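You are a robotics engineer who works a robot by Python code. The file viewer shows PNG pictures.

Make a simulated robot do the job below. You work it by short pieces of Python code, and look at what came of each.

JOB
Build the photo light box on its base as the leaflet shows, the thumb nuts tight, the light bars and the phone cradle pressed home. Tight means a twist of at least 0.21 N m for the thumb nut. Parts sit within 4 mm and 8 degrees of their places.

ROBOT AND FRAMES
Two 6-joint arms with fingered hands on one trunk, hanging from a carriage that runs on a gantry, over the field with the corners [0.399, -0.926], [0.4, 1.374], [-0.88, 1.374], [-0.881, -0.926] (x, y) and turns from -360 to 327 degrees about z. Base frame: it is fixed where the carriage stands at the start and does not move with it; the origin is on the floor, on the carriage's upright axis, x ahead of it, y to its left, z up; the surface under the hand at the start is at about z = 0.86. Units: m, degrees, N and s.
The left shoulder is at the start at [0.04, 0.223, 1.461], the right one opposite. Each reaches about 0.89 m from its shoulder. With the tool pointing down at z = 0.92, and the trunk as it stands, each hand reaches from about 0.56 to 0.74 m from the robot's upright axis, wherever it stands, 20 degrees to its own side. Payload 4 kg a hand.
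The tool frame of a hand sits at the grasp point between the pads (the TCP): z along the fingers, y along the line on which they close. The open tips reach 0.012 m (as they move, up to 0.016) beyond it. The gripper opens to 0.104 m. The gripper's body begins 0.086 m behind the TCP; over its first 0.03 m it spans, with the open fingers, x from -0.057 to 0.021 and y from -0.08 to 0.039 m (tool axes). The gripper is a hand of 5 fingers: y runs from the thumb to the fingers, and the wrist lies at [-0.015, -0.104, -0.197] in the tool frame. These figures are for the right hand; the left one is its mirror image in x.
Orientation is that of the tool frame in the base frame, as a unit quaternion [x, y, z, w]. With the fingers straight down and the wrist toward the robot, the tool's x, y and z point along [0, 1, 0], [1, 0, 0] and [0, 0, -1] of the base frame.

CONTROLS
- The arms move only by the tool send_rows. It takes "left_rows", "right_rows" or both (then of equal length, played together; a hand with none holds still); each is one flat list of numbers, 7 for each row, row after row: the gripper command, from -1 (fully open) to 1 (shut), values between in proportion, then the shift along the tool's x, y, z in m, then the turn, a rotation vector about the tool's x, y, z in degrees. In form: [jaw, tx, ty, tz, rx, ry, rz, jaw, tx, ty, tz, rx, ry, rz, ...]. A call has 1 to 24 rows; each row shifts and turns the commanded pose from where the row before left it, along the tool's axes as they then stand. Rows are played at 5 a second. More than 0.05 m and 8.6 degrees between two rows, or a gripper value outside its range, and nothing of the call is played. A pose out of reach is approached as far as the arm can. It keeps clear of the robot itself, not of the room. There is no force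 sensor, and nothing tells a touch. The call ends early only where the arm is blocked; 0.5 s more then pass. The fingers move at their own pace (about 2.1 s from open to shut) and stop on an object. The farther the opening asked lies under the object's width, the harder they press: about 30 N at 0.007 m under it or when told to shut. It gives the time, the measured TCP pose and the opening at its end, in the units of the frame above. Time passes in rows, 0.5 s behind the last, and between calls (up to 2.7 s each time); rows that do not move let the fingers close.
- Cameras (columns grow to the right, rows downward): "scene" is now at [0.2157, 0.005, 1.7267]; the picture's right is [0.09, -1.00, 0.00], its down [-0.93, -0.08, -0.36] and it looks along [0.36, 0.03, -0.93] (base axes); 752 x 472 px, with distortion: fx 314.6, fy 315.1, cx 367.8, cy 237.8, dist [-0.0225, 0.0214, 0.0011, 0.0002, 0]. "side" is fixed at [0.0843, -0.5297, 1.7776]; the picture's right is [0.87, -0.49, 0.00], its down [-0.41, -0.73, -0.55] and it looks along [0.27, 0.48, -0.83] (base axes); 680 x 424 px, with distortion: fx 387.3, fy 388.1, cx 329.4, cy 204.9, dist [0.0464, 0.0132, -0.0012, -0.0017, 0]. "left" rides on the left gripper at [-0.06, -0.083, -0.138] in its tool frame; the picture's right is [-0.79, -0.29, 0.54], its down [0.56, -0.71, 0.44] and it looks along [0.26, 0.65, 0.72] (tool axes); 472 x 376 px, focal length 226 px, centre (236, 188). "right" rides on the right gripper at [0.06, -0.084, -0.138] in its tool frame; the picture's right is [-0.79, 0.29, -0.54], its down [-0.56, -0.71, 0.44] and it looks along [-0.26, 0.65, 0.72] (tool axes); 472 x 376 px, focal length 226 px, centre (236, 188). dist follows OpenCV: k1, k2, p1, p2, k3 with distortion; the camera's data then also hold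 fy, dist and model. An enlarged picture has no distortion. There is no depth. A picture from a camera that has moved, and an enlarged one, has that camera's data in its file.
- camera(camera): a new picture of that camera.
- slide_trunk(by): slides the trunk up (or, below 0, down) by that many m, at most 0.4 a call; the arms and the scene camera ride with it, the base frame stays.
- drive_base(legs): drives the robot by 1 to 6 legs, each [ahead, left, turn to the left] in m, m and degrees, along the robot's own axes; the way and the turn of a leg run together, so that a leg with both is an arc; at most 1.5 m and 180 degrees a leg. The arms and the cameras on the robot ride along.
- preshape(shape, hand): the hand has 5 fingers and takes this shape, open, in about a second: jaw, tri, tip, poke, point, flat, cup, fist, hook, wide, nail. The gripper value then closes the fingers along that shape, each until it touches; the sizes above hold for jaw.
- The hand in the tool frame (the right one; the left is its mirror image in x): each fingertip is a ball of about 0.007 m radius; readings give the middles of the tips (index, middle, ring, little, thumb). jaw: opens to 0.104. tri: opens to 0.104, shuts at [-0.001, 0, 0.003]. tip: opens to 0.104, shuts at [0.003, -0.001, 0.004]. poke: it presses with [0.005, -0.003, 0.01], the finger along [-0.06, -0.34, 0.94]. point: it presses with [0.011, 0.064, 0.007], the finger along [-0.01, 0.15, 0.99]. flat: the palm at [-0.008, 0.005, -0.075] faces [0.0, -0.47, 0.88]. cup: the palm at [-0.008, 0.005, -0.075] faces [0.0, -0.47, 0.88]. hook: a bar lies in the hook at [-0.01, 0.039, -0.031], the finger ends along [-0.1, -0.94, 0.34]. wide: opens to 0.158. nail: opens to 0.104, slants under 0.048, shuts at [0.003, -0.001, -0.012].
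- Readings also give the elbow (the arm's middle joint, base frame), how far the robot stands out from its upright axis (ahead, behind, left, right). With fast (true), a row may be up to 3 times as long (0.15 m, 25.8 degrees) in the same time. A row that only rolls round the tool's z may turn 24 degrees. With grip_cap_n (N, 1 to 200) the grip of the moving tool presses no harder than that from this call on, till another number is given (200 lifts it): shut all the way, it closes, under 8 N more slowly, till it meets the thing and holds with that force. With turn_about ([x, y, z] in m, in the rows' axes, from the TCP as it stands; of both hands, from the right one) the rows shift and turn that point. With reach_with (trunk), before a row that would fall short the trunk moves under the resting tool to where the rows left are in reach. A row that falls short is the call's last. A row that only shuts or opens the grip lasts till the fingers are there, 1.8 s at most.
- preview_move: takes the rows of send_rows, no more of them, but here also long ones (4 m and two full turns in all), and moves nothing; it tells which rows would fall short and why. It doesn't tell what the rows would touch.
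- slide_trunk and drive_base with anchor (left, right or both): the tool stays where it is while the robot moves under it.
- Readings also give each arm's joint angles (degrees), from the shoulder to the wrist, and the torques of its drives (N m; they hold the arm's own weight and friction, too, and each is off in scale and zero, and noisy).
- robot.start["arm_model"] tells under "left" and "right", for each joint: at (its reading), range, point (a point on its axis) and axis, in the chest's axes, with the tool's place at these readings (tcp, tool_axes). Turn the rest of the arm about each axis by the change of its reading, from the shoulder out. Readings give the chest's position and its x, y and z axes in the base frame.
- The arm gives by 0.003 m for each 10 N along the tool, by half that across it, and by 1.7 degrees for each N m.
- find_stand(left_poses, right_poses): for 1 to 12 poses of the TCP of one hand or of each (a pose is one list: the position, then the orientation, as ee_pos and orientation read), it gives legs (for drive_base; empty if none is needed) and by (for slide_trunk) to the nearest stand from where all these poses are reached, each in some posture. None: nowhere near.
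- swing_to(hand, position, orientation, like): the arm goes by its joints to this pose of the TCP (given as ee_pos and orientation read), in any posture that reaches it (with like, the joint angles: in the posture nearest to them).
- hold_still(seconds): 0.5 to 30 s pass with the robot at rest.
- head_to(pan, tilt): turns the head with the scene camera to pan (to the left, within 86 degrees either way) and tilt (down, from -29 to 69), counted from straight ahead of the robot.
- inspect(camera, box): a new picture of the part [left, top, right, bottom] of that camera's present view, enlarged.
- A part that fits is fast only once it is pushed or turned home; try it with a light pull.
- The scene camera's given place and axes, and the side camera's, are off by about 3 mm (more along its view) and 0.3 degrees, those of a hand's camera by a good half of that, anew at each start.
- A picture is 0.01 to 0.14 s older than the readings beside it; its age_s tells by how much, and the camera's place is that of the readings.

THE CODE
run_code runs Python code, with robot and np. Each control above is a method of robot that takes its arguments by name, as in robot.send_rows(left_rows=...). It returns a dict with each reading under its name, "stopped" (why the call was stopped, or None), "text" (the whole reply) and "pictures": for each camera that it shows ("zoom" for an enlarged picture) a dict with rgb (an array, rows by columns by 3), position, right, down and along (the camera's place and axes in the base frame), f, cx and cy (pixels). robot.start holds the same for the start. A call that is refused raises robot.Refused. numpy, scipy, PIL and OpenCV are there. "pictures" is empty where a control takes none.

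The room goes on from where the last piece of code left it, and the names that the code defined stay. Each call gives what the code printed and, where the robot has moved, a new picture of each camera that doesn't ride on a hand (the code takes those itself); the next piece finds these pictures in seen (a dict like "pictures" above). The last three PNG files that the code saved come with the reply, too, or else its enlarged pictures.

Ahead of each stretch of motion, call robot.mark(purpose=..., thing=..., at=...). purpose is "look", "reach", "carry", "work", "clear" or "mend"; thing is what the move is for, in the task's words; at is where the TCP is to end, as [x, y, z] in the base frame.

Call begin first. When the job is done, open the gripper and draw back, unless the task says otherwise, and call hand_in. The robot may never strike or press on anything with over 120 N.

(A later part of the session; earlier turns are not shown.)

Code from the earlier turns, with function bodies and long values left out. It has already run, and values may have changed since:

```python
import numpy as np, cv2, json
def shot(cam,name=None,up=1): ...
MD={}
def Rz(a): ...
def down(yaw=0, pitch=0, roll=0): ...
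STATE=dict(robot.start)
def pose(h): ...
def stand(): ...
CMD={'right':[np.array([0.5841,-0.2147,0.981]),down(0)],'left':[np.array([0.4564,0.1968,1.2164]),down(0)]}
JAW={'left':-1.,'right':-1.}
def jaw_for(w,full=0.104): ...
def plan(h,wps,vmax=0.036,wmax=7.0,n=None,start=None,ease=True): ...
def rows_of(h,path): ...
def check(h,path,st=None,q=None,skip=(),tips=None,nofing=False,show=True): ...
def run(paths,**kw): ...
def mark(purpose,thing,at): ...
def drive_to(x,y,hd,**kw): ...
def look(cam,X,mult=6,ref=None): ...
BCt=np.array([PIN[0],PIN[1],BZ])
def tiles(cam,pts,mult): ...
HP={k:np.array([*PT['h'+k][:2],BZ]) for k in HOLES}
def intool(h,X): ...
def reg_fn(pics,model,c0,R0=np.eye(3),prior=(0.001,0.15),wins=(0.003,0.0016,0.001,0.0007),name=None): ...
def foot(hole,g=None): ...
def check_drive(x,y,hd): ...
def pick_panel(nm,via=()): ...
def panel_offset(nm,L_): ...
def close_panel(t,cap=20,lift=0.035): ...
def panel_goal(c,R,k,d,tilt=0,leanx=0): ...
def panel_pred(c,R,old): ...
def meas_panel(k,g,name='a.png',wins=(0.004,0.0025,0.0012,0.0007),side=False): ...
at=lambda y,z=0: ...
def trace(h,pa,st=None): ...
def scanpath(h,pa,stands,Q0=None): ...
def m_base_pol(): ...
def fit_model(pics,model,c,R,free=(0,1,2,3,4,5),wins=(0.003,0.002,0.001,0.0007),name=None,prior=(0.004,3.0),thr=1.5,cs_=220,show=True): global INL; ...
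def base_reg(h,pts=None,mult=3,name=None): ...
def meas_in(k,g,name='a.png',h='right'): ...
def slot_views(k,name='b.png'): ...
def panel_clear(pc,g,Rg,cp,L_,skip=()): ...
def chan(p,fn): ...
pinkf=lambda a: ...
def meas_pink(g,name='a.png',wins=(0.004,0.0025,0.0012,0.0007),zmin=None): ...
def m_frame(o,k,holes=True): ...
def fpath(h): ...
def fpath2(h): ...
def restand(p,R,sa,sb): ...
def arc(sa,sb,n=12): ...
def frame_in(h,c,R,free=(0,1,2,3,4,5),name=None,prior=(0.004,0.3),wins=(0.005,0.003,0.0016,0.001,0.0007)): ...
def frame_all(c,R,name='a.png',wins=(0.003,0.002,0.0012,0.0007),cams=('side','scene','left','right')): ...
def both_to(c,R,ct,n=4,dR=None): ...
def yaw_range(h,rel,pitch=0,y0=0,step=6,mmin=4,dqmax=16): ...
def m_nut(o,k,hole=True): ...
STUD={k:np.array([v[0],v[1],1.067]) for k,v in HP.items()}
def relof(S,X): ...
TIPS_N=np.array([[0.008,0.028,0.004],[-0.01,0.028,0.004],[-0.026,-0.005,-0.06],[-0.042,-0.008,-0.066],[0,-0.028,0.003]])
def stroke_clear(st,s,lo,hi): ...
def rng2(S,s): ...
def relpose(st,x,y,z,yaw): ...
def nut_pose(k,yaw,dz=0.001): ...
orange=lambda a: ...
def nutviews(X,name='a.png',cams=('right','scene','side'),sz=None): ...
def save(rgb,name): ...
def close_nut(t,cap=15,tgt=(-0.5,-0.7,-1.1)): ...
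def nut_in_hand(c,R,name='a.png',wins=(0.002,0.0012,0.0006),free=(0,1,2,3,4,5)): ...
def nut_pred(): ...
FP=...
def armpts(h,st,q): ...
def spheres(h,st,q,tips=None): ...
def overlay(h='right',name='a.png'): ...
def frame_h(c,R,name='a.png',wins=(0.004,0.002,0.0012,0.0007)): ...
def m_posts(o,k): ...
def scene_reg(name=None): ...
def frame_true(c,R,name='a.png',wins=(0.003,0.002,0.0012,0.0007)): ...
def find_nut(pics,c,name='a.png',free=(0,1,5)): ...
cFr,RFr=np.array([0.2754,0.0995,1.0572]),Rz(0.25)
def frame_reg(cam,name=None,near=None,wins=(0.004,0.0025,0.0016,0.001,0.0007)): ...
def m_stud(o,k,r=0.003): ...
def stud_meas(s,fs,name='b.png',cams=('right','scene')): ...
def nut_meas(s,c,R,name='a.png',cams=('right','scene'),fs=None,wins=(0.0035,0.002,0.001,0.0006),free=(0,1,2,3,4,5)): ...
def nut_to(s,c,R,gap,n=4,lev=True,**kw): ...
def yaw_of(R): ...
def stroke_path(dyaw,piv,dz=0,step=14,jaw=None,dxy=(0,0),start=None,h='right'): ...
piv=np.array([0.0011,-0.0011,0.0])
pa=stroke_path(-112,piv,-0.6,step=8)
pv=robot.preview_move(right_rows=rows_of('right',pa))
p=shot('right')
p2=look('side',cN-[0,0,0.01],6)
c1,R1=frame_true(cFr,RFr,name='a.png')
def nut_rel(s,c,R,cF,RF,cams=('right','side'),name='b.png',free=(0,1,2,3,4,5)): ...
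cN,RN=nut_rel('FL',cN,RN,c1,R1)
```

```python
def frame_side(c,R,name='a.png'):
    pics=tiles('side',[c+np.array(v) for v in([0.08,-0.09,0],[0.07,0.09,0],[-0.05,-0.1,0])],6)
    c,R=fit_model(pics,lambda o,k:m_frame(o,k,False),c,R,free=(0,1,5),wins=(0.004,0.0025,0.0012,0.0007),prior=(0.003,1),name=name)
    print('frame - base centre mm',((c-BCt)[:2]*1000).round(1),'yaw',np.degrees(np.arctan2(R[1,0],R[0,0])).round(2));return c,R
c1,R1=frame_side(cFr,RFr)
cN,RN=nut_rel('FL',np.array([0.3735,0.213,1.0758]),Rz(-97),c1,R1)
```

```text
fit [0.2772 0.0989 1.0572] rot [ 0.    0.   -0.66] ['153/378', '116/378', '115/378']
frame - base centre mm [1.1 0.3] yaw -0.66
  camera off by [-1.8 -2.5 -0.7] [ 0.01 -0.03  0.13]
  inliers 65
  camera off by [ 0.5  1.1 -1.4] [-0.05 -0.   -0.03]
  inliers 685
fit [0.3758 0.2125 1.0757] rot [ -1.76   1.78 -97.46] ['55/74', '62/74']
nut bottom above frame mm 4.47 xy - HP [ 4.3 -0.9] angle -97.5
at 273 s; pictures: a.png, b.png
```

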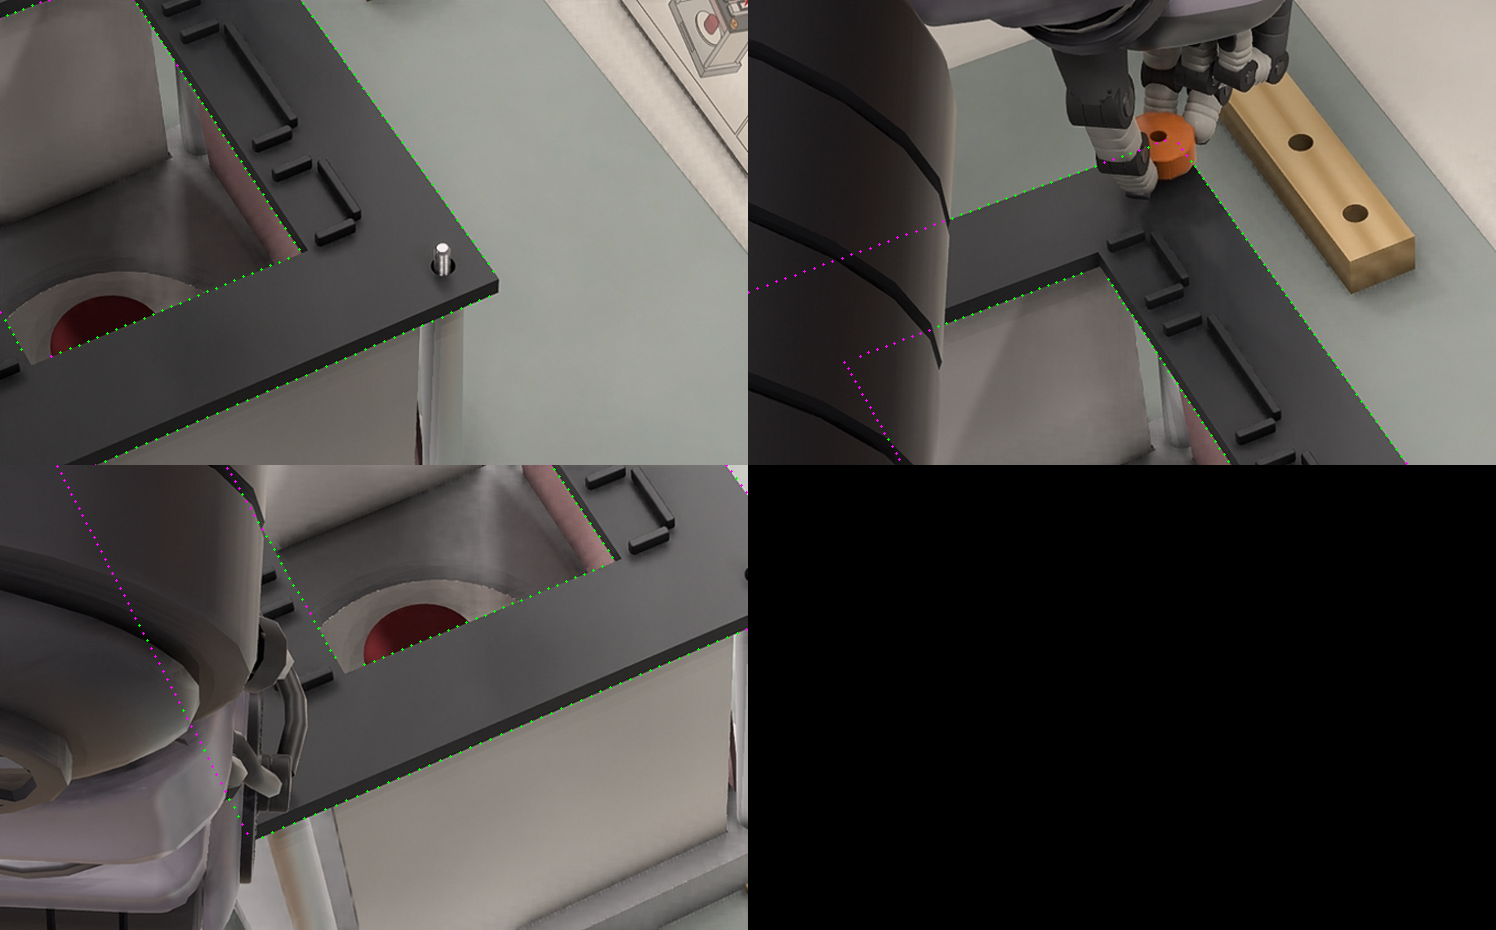

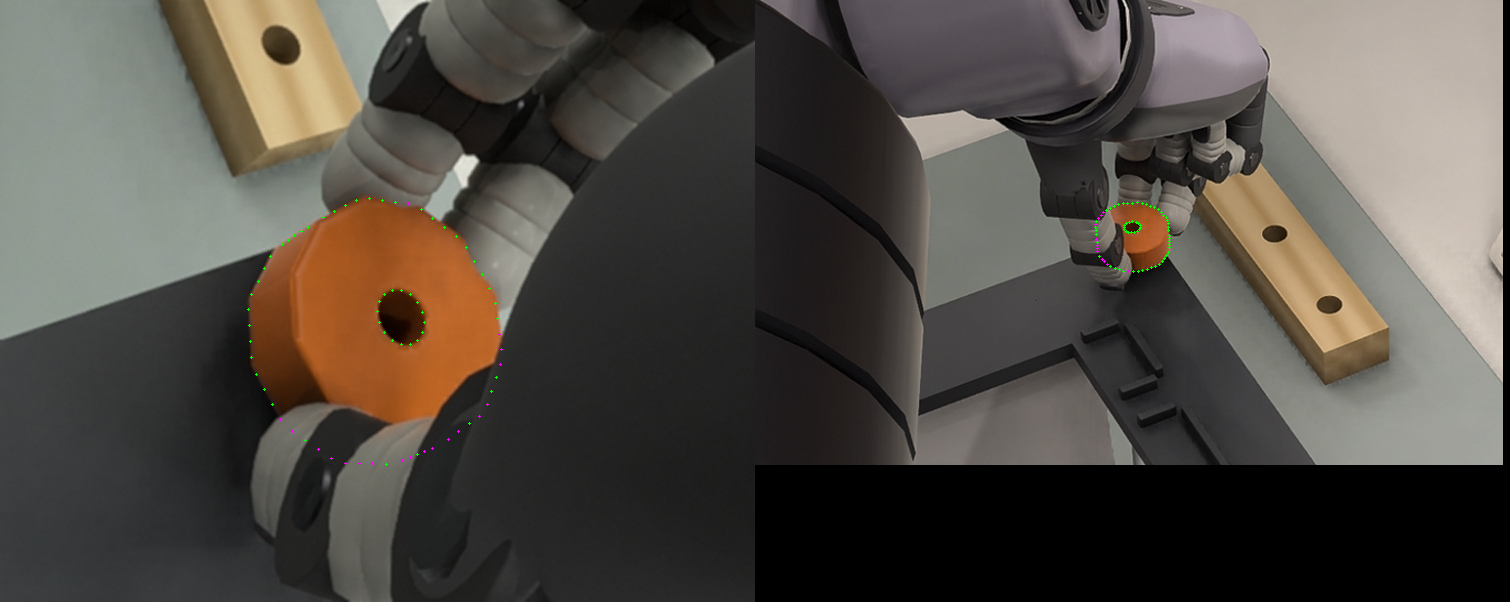

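```python
import re
def pv_range(X,y0,h='right',step=6,n=22):
    out=[]
    for sg in(-1,1):
        path=[(X,down(y0),1.0)]+[(X,down(y0+sg*step*k),1.0) for k in range(1,n+1)]
        t=robot.preview_move(right_rows=rows_of(h,path))['text']
        m=re.search(r'fall short: row (\d+).*?\(row \d+: ([^;]*);',t)
        out.append((y0+sg*step*n,'ok') if not m else (y0+sg*step*(int(m.group(1))-2),m.group(2)))
    return out
st=stand();C=np.r_[st[:2],0]
for s in('FL','FR'):
  for dl in(0,4,7,10):
    X=C+Rz(-dl)@(np.r_[HP[s][:2],1.072]-C)
    r=pv_range(X,60)
    st2=st.copy();st2[2]+=dl
    print(s,dl,[(a-60,b) for a,b in r],stroke_clear(st2,s,r[0][0]-60,min(r[1][0]-60,100)))
print(MD['right']['lim'])
```

```text
FL 0 [(-24, "the arm would meet the robot's body"), (108, 'the arm is stretched')] (0.027, 'shelf', 'block')
FL 4 [(-132, 'ok'), (114, 'the arm is stretched')] (0.027, 'shelf', 'block')
FL 7 [(-132, 'ok'), (120, 'the arm is stretched')] (0.028, 'shelf', 'block')
FL 10 [(-132, 'ok'), (126, 'the arm is stretched')] (0.028, 'shelf', 'block')
FR 0 [(-120, 'joint 5 at its end (1 is at the shoulder)'), (114, 'joint 5 at its end (1 is at the shoulder)')] (0.03, 'shelf', 'block')
FR 4 [(-120, 'joint 5 at its end (1 is at the shoulder)'), (120, 'joint 5 at its end (1 is at the shoulder)')] (0.03, 'shelf', 'block')
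FR 7 [(-120, 'joint 5 at its end (1 is at the shoulder)'), (120, 'joint 5 at its end (1 is at the shoulder)')] (0.029, 'shelf', 'block')
FR 10 [(-114, 'joint 5 at its end (1 is at the shoulder)'), (126, 'joint 5 at its end (1 is at the shoulder)')] (0.007, 'shelf', 'elbow')
[[ -66.  170.]
 [ -23.  147.]
 [   2.  144.]
 [-164.  164.]
 [-115.  115.]
 [-172.  172.]]
at 273 s; pictures: scene, side
```

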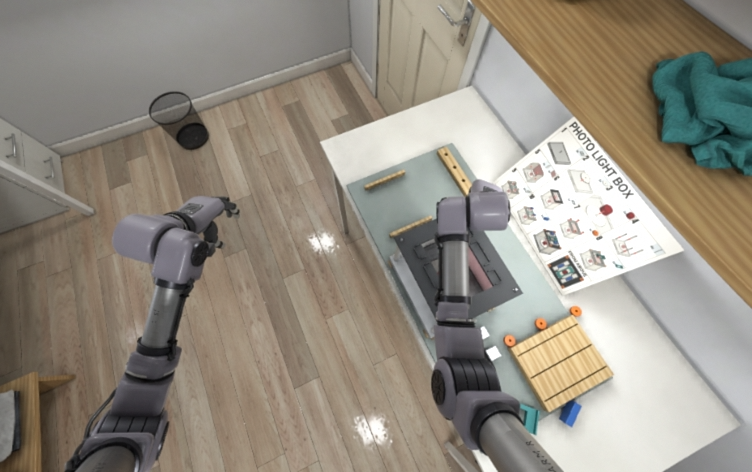

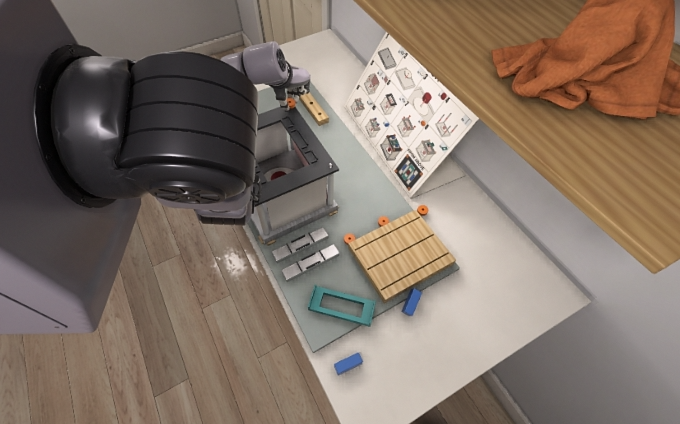

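```python
p0,R0_=CMD['right'];p1=p0+[-0.004,0.0012,0.0012]
mark('work','thumb nut',p1)
run({'right':plan('right',[(p1,R0_,1.0)],n=2)+[(p1,R0_,jaw_for(0.05))]})
print(STATE['right_fingertips'])
c1,R1=frame_side(c1,R1)
cN,RN=nut_rel('FL',cN+[-0.004,0.0012,0],RN,c1,R1)
```

```text
right tcp [0.3703 0.2116 1.0724] err mm [ 1.1 -3.1  0.2] deg [ 0.26 -0.56  0.15] open 0.0496 q [ 20.2 -11.8  78.6 -26.4 -64.4  24.4] t 274.5
[[0.0083, 0.0319, 0.0038], [-0.0103, 0.032, 0.0033], [-0.0255, -0.0073, -0.0557], [-0.0414, -0.0104, -0.0627], [0.0, -0.0331, 0.0026]]
fit [0.2751 0.0992 1.0572] rot [ 0.    0.   -0.01] ['149/378', '94/378', '117/378']
frame - base centre mm [-1.   0.6] yaw -0.01
  camera off by [-1.3 -1.9 -0.5] [ 0.   -0.01  0.06]
  inliers 64
  camera off by [ 0.6  1.3 -1.8] [-0.01  0.   -0.01]
  inliers 681
fit [0.3716 0.2141 1.0759] rot [ -0.86   0.28 -97.55] ['74/74', '61/74']
nut bottom above frame mm 4.72 xy - HP [0.4 0.6] angle -97.5
at 275 s; pictures: scene, side, a.png, b.png
```

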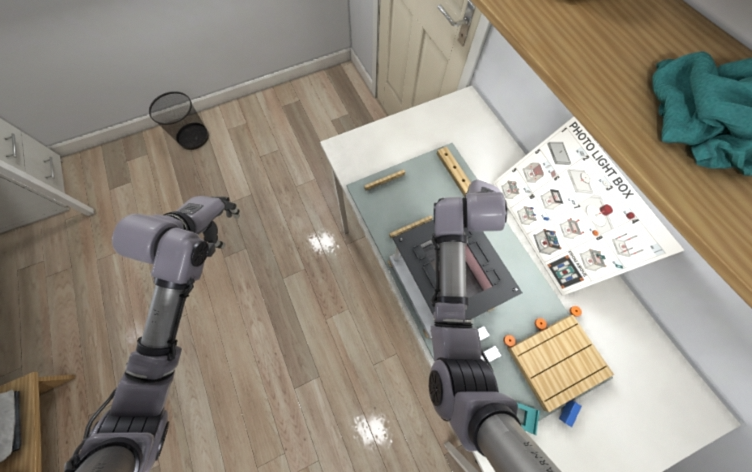

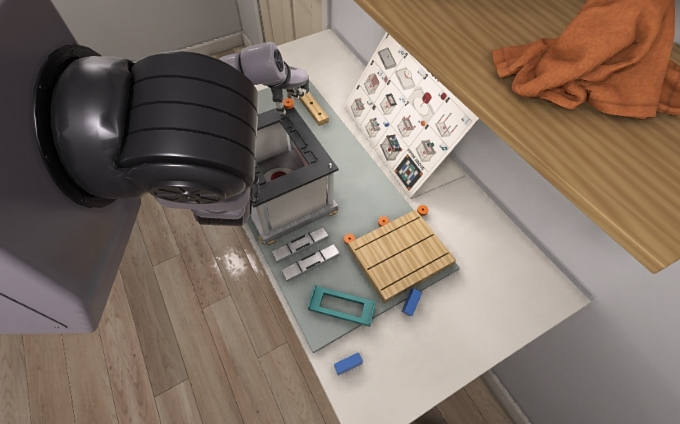

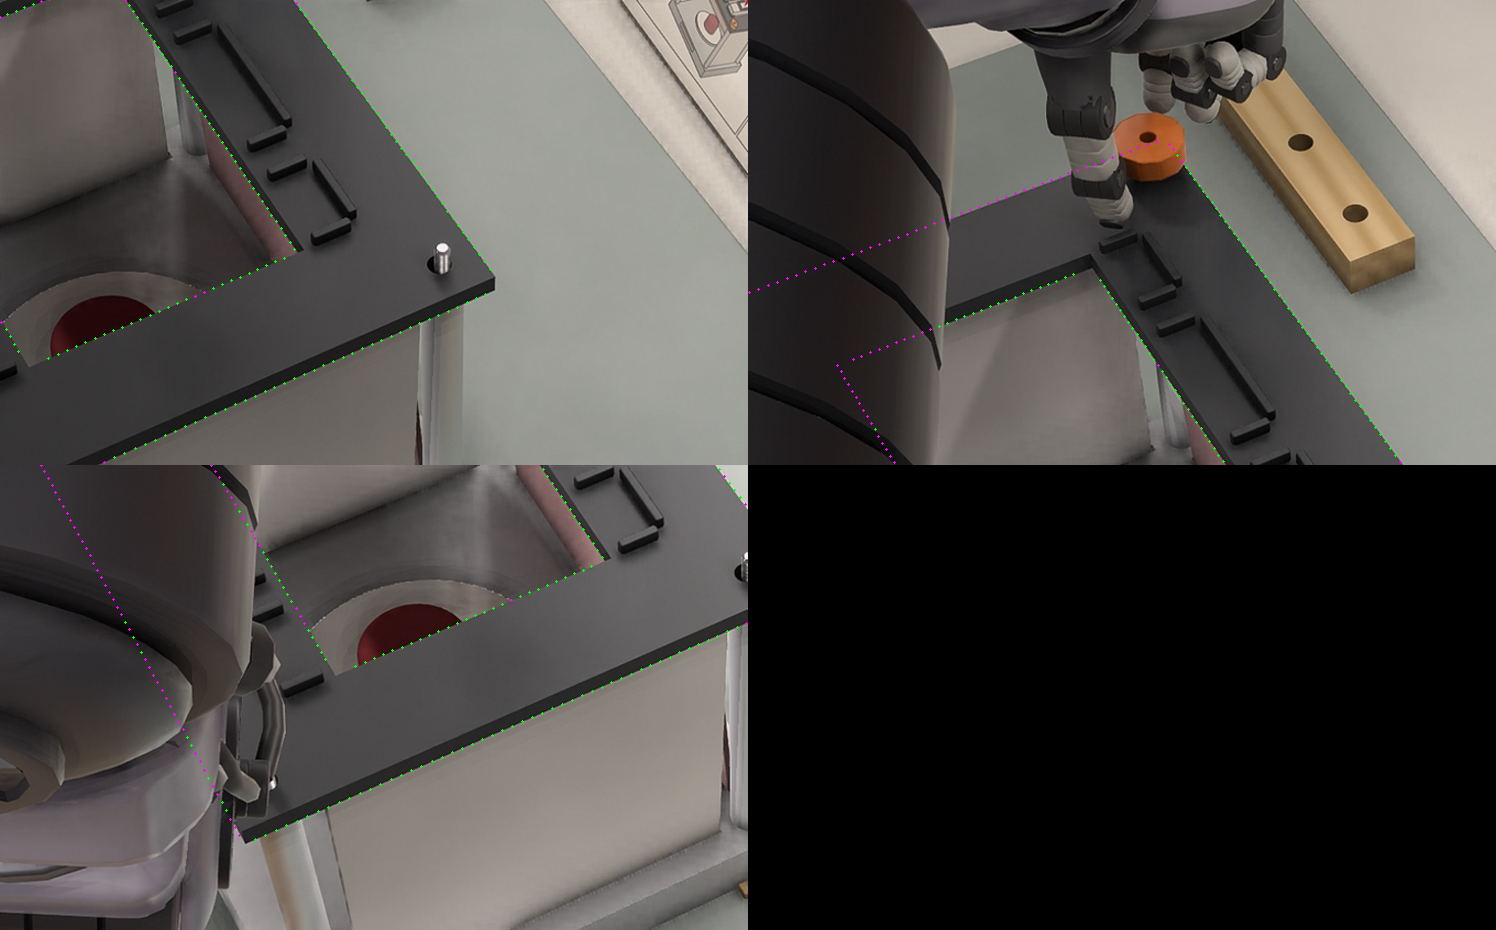

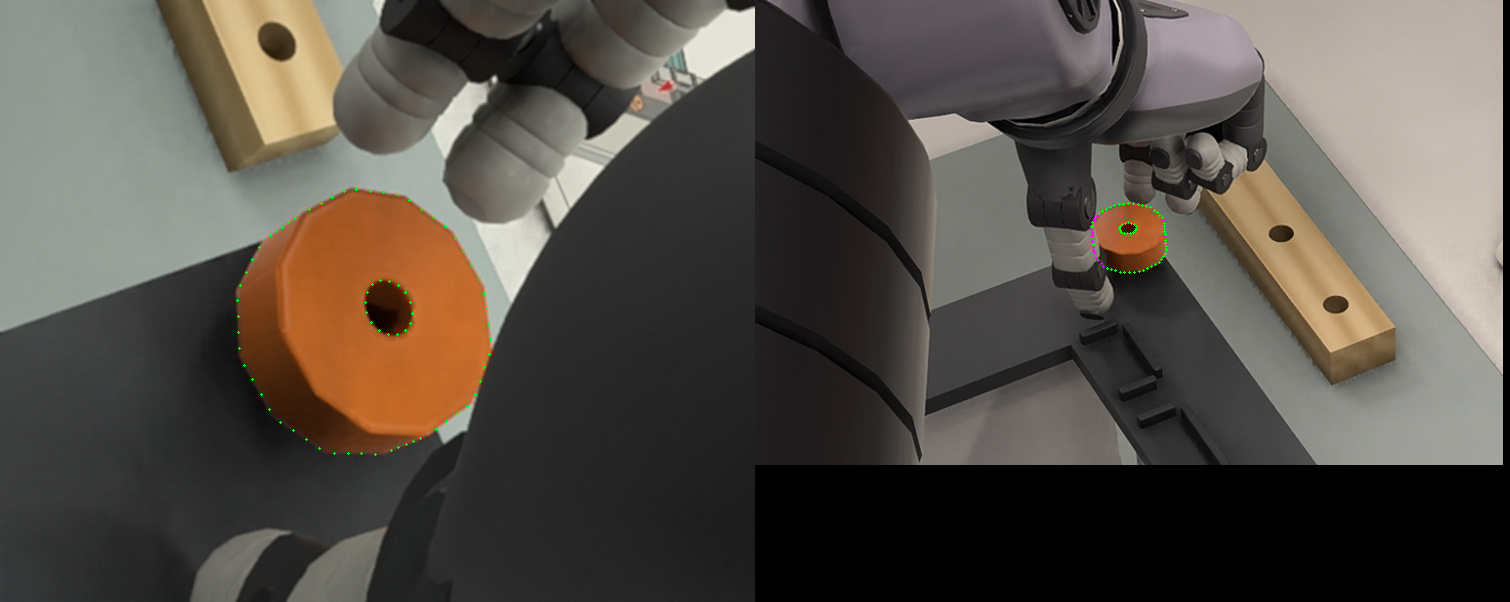

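```python
s_=stand();pb=pose('right')
drive_to(s_[0],s_[1],s_[2]+6.5,anchor='right')
print(pb[0],STATE['text'][:300])
c1,R1=frame_side(c1,R1,name=None)
cN,RN=nut_rel('FL',cN,RN,c1,R1)
```

```text
stand [-0.115  -0.1986 66.5908  1.5406] [-0.116, -0.1977, 67.1]
right tcp [0.3705 0.2115 1.0721] err mm [ 1.3 -3.2 -0.1] deg [ 0.24 -0.05  0.15] open 0.0498 q [ 16.2  -4.7  85.4 -21.6 -68.7  28.1] t 276.1
left tcp [-0.261   0.3795  1.1253] err mm [-1.4  2.8  1.8] deg [ 0.03 -0.36 -0.29] open 0.0617 q [ -1.2  25.8 115.4  24.2 -74.7   6.1] t 276.1
[0.3703 0.2116 1.0724] clock: 276.1
left_ee_pos: [-0.261, 0.3795, 1.1253]
left_orientation: [0.248, 0.969, 0.001, 0.003]
left_opening: 0.0617
left_shape: tri
left_fingertips: [[-0.0089, 0.0381, 0.0042], [0.0103, 0.0378, 0.0035], [0.0267, -0.0075, -0.0564], [0.042, -0.0095, -0.0611], [0.0006, -0.0386, 0.0034]]
left_joint a
fit [0.2751 0.0992 1.0572] rot [ 0.    0.   -0.02] ['149/378', '107/378', '103/378']
frame - base centre mm [-1.   0.6] yaw -0.02
  camera off by [-0.4 -2.9 -0.9] [-0.01 -0.01  0.04]
  inliers 62
  camera off by [ 0.7  1.4 -1.9] [-0.01 -0.   -0.03]
  inliers 647
fit [0.3716 0.214  1.076 ] rot [ -1.     0.35 -97.79] ['74/74', '62/74']
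nut bottom above frame mm 4.76 xy - HP [0.5 0.5] angle -97.8
at 276 s; pictures: scene, side, b.png
```

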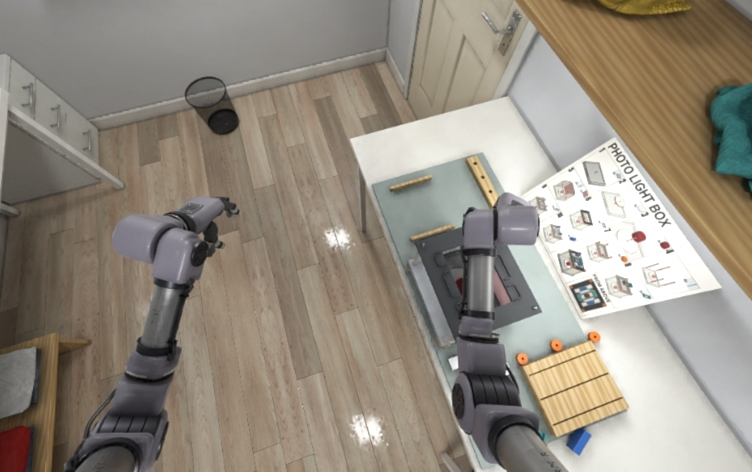

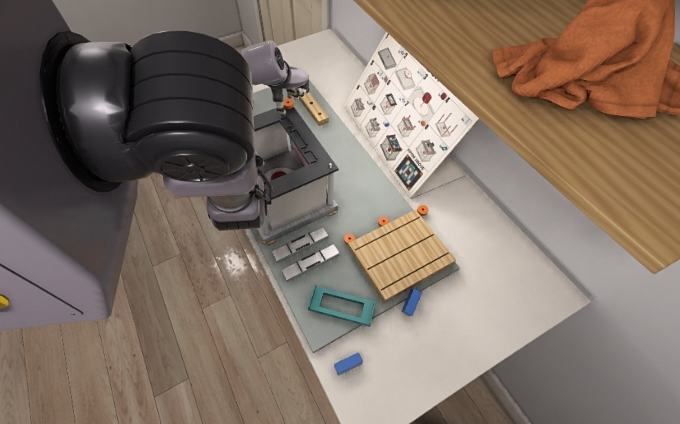

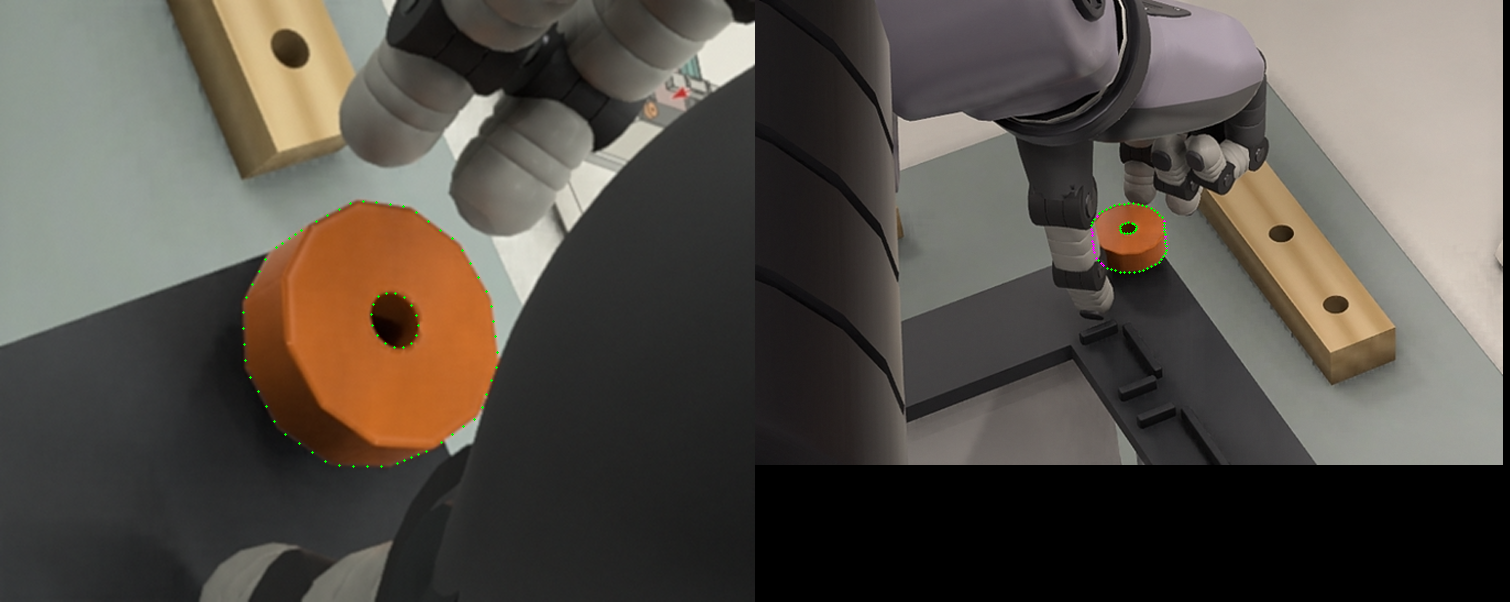

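```python
hd=stand()[2]
def nut_tool(c,R,name=None):
    """nut top in the tool frame by the hand camera alone"""
    p=look('right',c-[0,0,0.003],4)
    c,R=fit_model([p],m_nut,c,R,free=(0,1,2,3,4,5),wins=(0.003,0.0018,0.001,0.0006),prior=(0.002,1.0),name=name,show=False)
    t=intool('right',c)*1000;print('nut in tool',t.round(2),'angle',round(np.degrees(np.arctan2(R[1,0],R[0,0])),1),'inl',INL);return c,R,t
cH,RH,tH=nut_tool(cN+[-0.0004,-0.0029,-0.0009],RN,'a.png')
PIV=np.array([0.0001,0.0011,0]);TG=np.array([1.1,-1.1,-1.0])
p0,R0_=CMD['right'];PC=p0+R0_@(PIV+(tH-TG)/1000);print(PC)
print(pv_range(PC,hd,step=8,n=22))
print(stroke_clear(stand(),'FL',-150,104))
```

```text
nut in tool [-0.79  0.2  -3.18] angle -97.8 inl 73
[0.3722 0.2149 1.0744]
[(np.float64(-69.40924134455075), 'joint 3 at its end (1 is at the shoulder)'), (np.float64(178.59075865544924), 'the arm is stretched')]
(0.028, 'shelf', 'block')
at 276 s; pictures: scene, side, a.png
```

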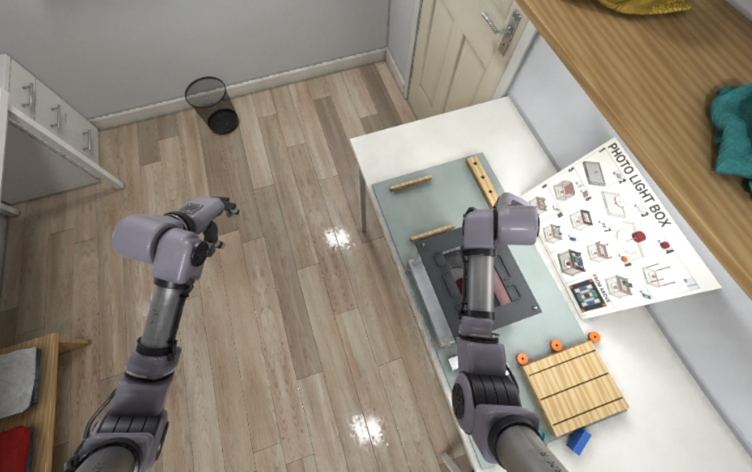

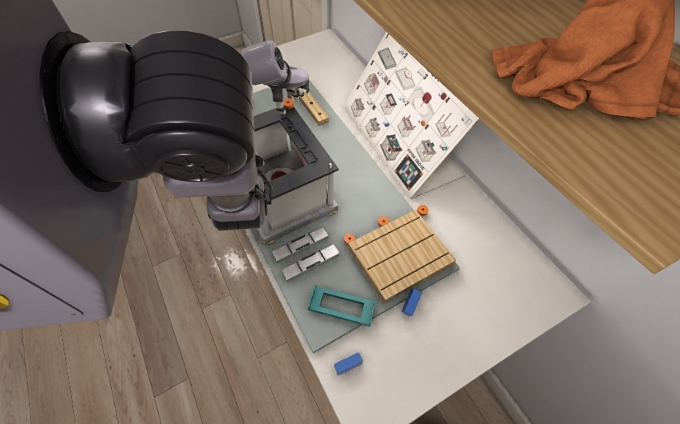

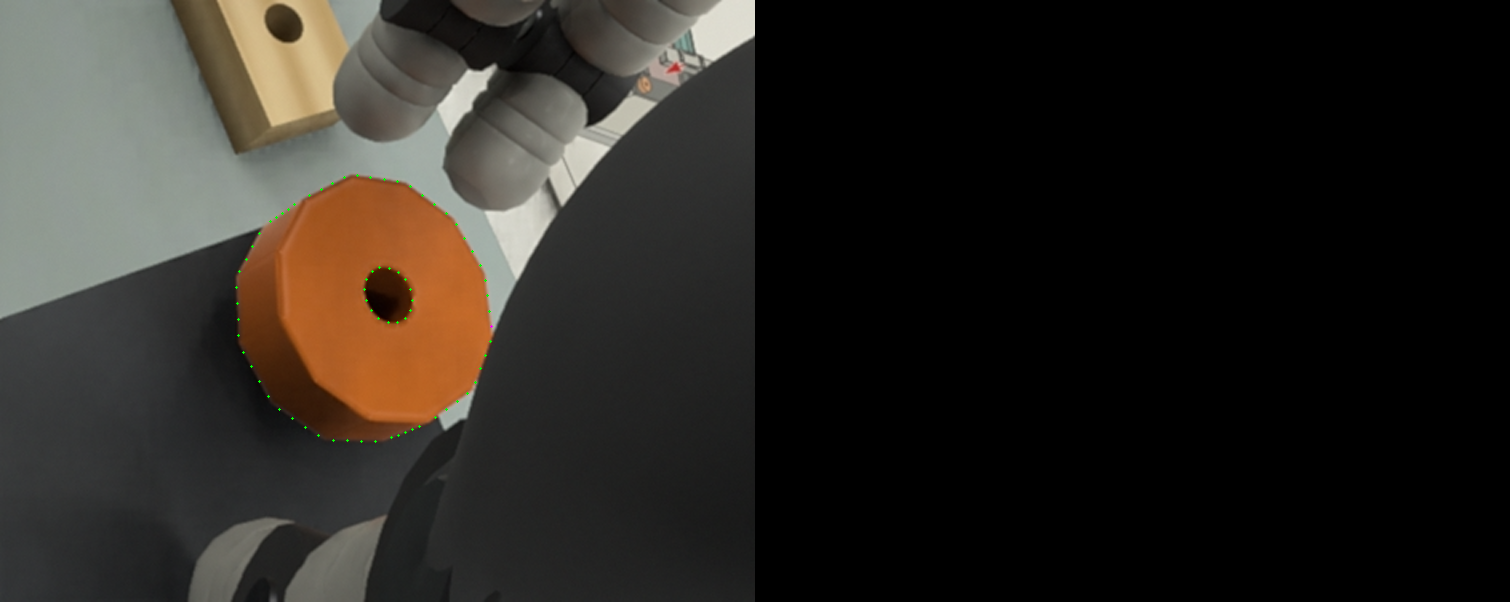

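```python
def ease_s(N,a=None):
    t=np.arange(1,N+1)/N;a=min(0.5,1.5/N) if a is None else a
    return np.where(t<a,t*t/(2*a),np.where(t>1-a,1-a-(1-t)**2/(2*a),t-a/2))/(1-a)
def turn_path(y0,y1,P0,P1,jaw,step=17,lift=0,j0=None):
    N=max(2,int(np.ceil(abs(y1-y0)/step+1.5)));out=[]
    for u in ease_s(N):
        R=down(y0+(y1-y0)*u);c=P0+(P1-P0)*u+[0,0,lift*min(1,np.sin(np.pi*u)*2)]
        out.append((c-R@PIV,R,jaw if j0 is None else j0+(jaw-j0)*u))
    return out
def curpiv(h='right'):return CMD[h][0]+CMD[h][1]@PIV
YW=yaw_of(CMD['right'][1]);print(YW)
jo=jaw_for(0.041)
pa=turn_path(YW,157,curpiv(),PC,jo,j0=JAW['right'])
q=check('right',pa,skip=('postFL','top','box'),tips=TIPS_N,nofing=True)
check('right',turn_path(157,-53,PC,PC,1),q=q,skip=('postFL','top','box'),tips=TIPS_N,nofing=True)
mark('reach','thumb nut',pa[-1][0])
try: run({'right':pa})
except robot.Refused as e:
    print('refused',e);run({'right':pa},fast=True)
cH,RH,tH=nut_tool(pose('right')[0]+pose('right')[1]@TG/1000,RH,'a.png')
```

```text
40.15813412347319
right 9 rows; joint margin (15.7, 8, array([ 41.,  12.,  54.,  46., -99., -92.])) clear (0.028, 'shelf', 'block', 8) max step 16.1 end [ 41.  12.  54.  46. -99. -92.]
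right 14 rows; joint margin (12.3, 13, array([  45.,   -9.,   34.,  -36., -103.,  126.])) clear (0.03, 'shelf', 'block', 0) max step 18.4 end [  45.   -9.   34.  -36. -103.  126.]
right tcp [0.3748 0.2124 1.075 ] err mm [ 1.5 -2.1  0.6] deg [0.13 0.22 0.16] open 0.0412 q [ 40.8  12.6  54.7  46.9 -99.7 -92.6] t 278.4
nut in tool [ 0.82 -0.01 -1.46] angle -98.1 inl 74
at 278 s; pictures: scene, side, a.png
```

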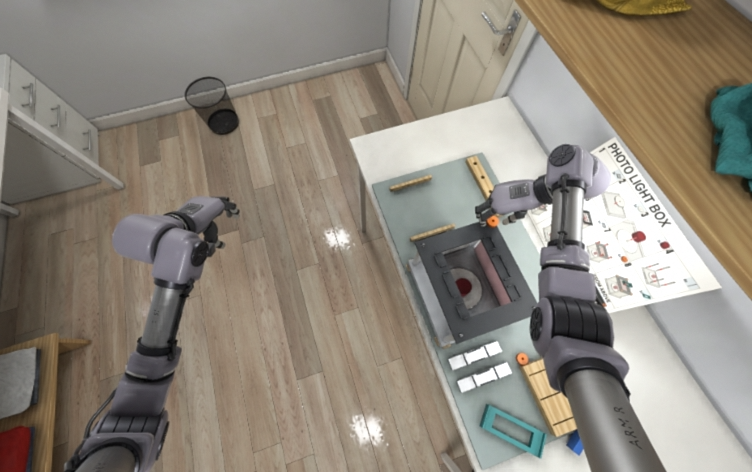

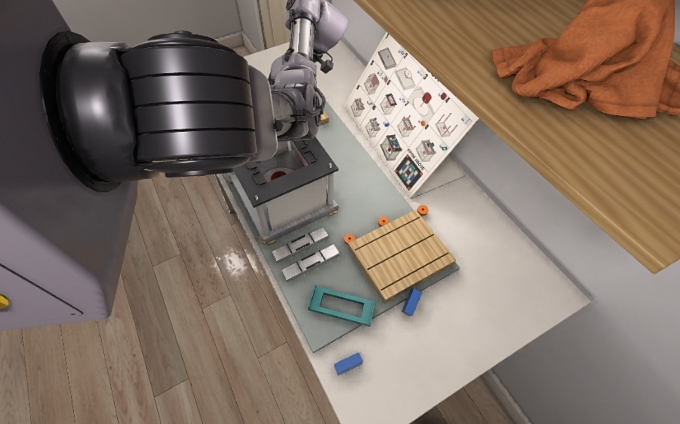

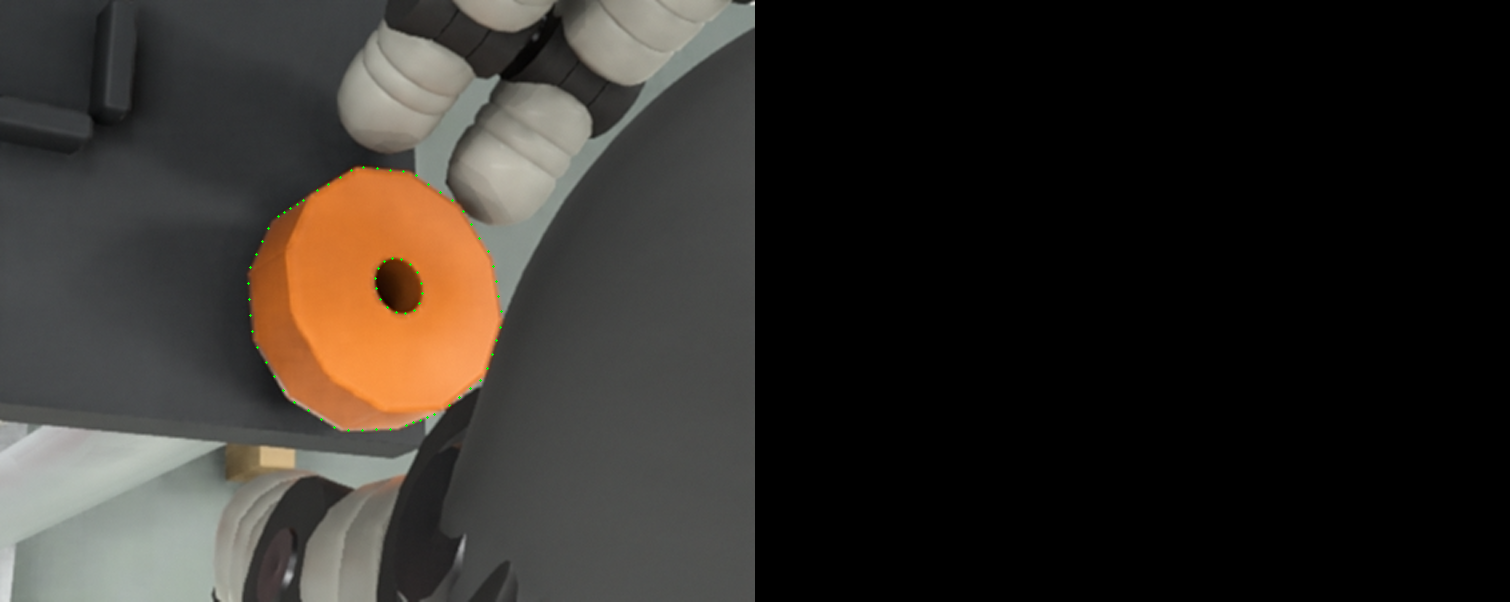

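```python
p0,R0_=CMD['right'];PC=curpiv()
pa=[(p0,R0_,1.0)]+turn_path(157,-53,PC-[0,0,0.0008],PC-[0,0,0.002],1.0,step=15)
mark('work','thumb nut',pa[-1][0])
run({'right':pa},grip_cap_n=15)
print(STATE['right_joint torques'],STATE['right_fingertips'])
cH,RH,tH=nut_tool(pose('right')[0]+pose('right')[1]@TG/1000,Rz(-210)@RH,'c.png')
c1,R1=frame_side(c1,R1,name='a.png')
```

```text
right tcp [0.3742 0.2133 1.0738] err mm [ 2.7 -2.4  1.4] deg [ 0.29 -0.14  0.09] open 0.02 q [  44.3   -8.4   36.4  -36.  -103.1  125.4] t 282.9
[16.7, -1.27, -0.41, 5.75, -0.69, -0.47, -0.03] [[0.0069, 0.0174, 0.003], [-0.0107, 0.017, 0.004], [-0.0268, -0.0051, -0.064], [-0.0434, -0.0083, -0.0697], [0.0002, -0.02, 0.0029]]
nut in tool [-0.87 -2.69 -2.29] angle 52.0 inl 51
fit [0.2767 0.0992 1.0572] rot [ 0.    0.   -0.49] ['151/378', '106/378', '136/378']
frame - base centre mm [0.6 0.5] yaw -0.49
at 283 s; pictures: scene, side, c.png, a.png
```

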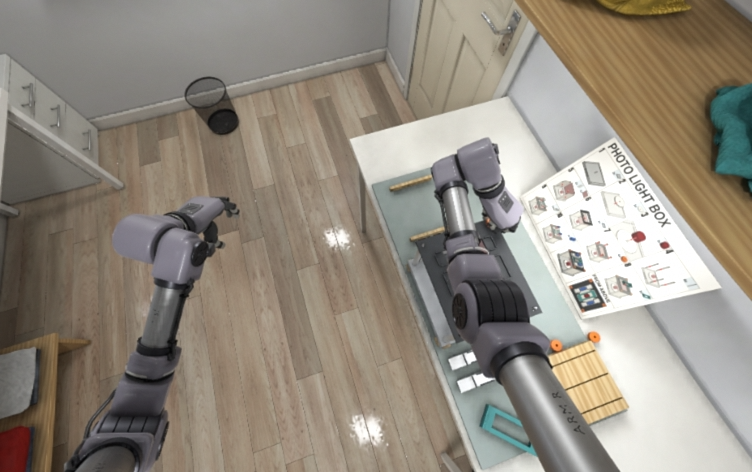

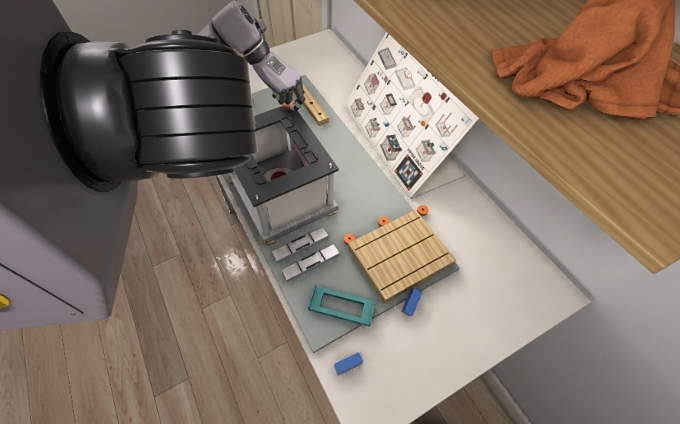

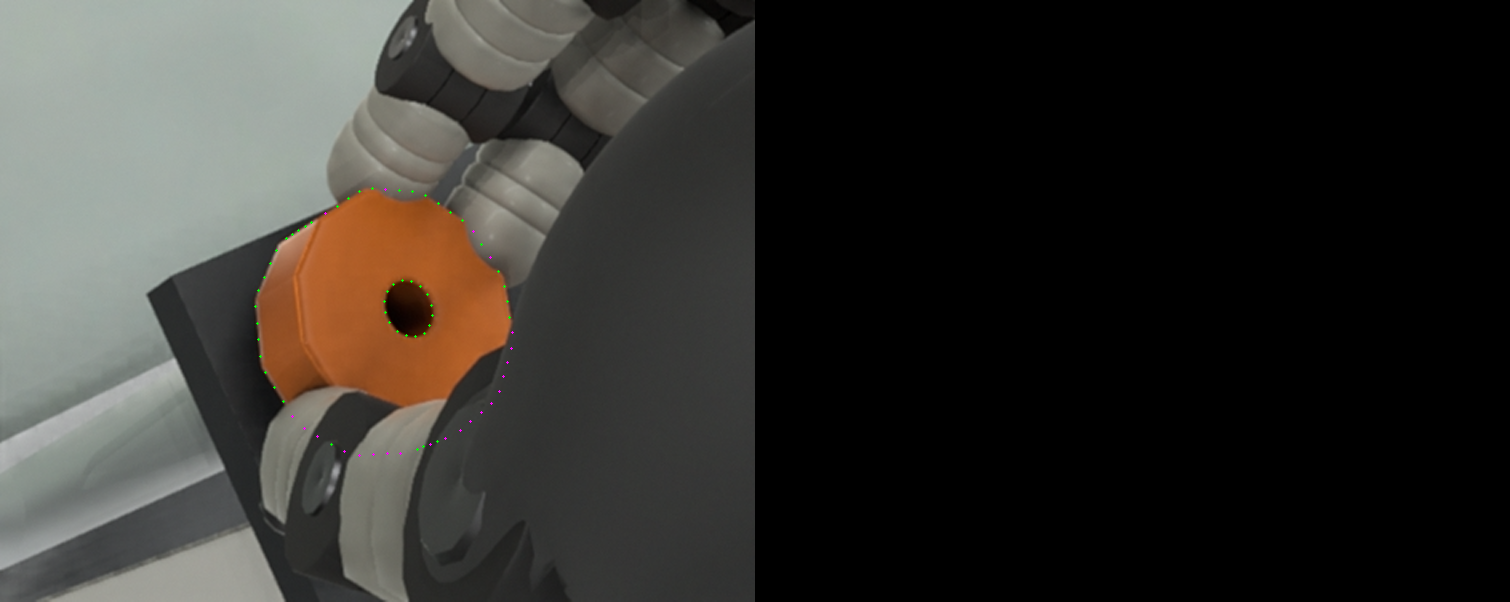

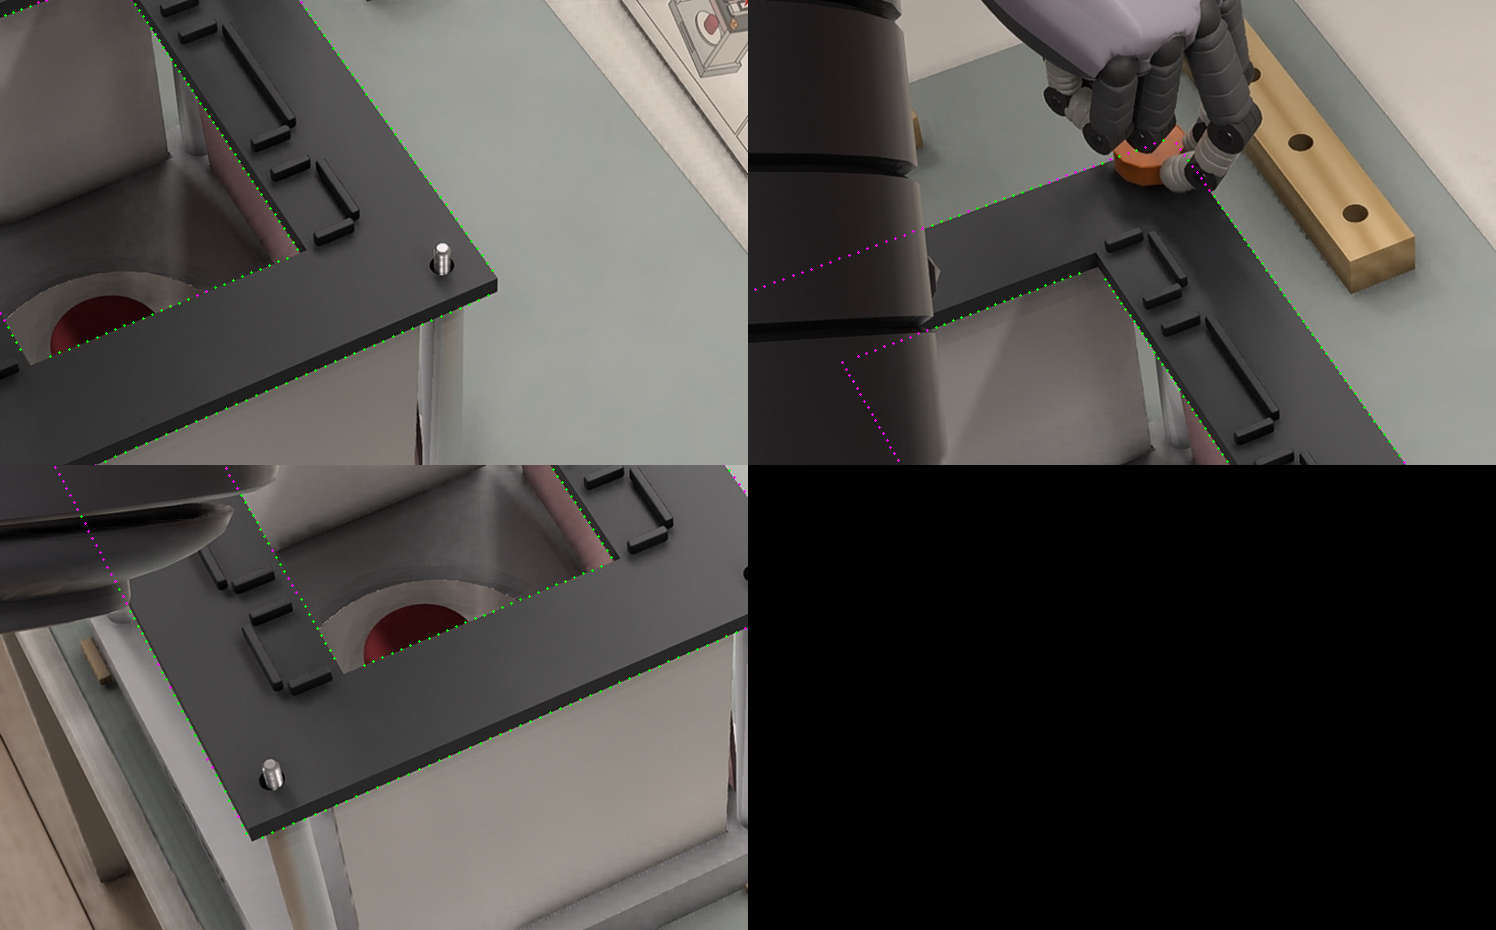

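```python
cN,RN=nut_rel('FL',np.array([0.373,0.2135,1.0755]),RH,c1,R1)
p=shot('right');save(cv2.resize(p['rgb'],None,fx=3,fy=3,interpolation=cv2.INTER_CUBIC),'c.png')
```

```text
camera off by [0.5 2.9 1.1] [0.14 0.28 0.04]
  inliers 160
  camera off by [ 0.5  1.2 -1.6] [0. 0. 0.]
  inliers 739
fit [0.3713 0.2123 1.0753] rot [ 0.99 -1.05 52.6 ] ['50/74', '32/74']
nut bottom above frame mm 4.09 xy - HP [ 0.5 -0.8] angle 52.6
at 283 s; pictures: b.png, c.png
```

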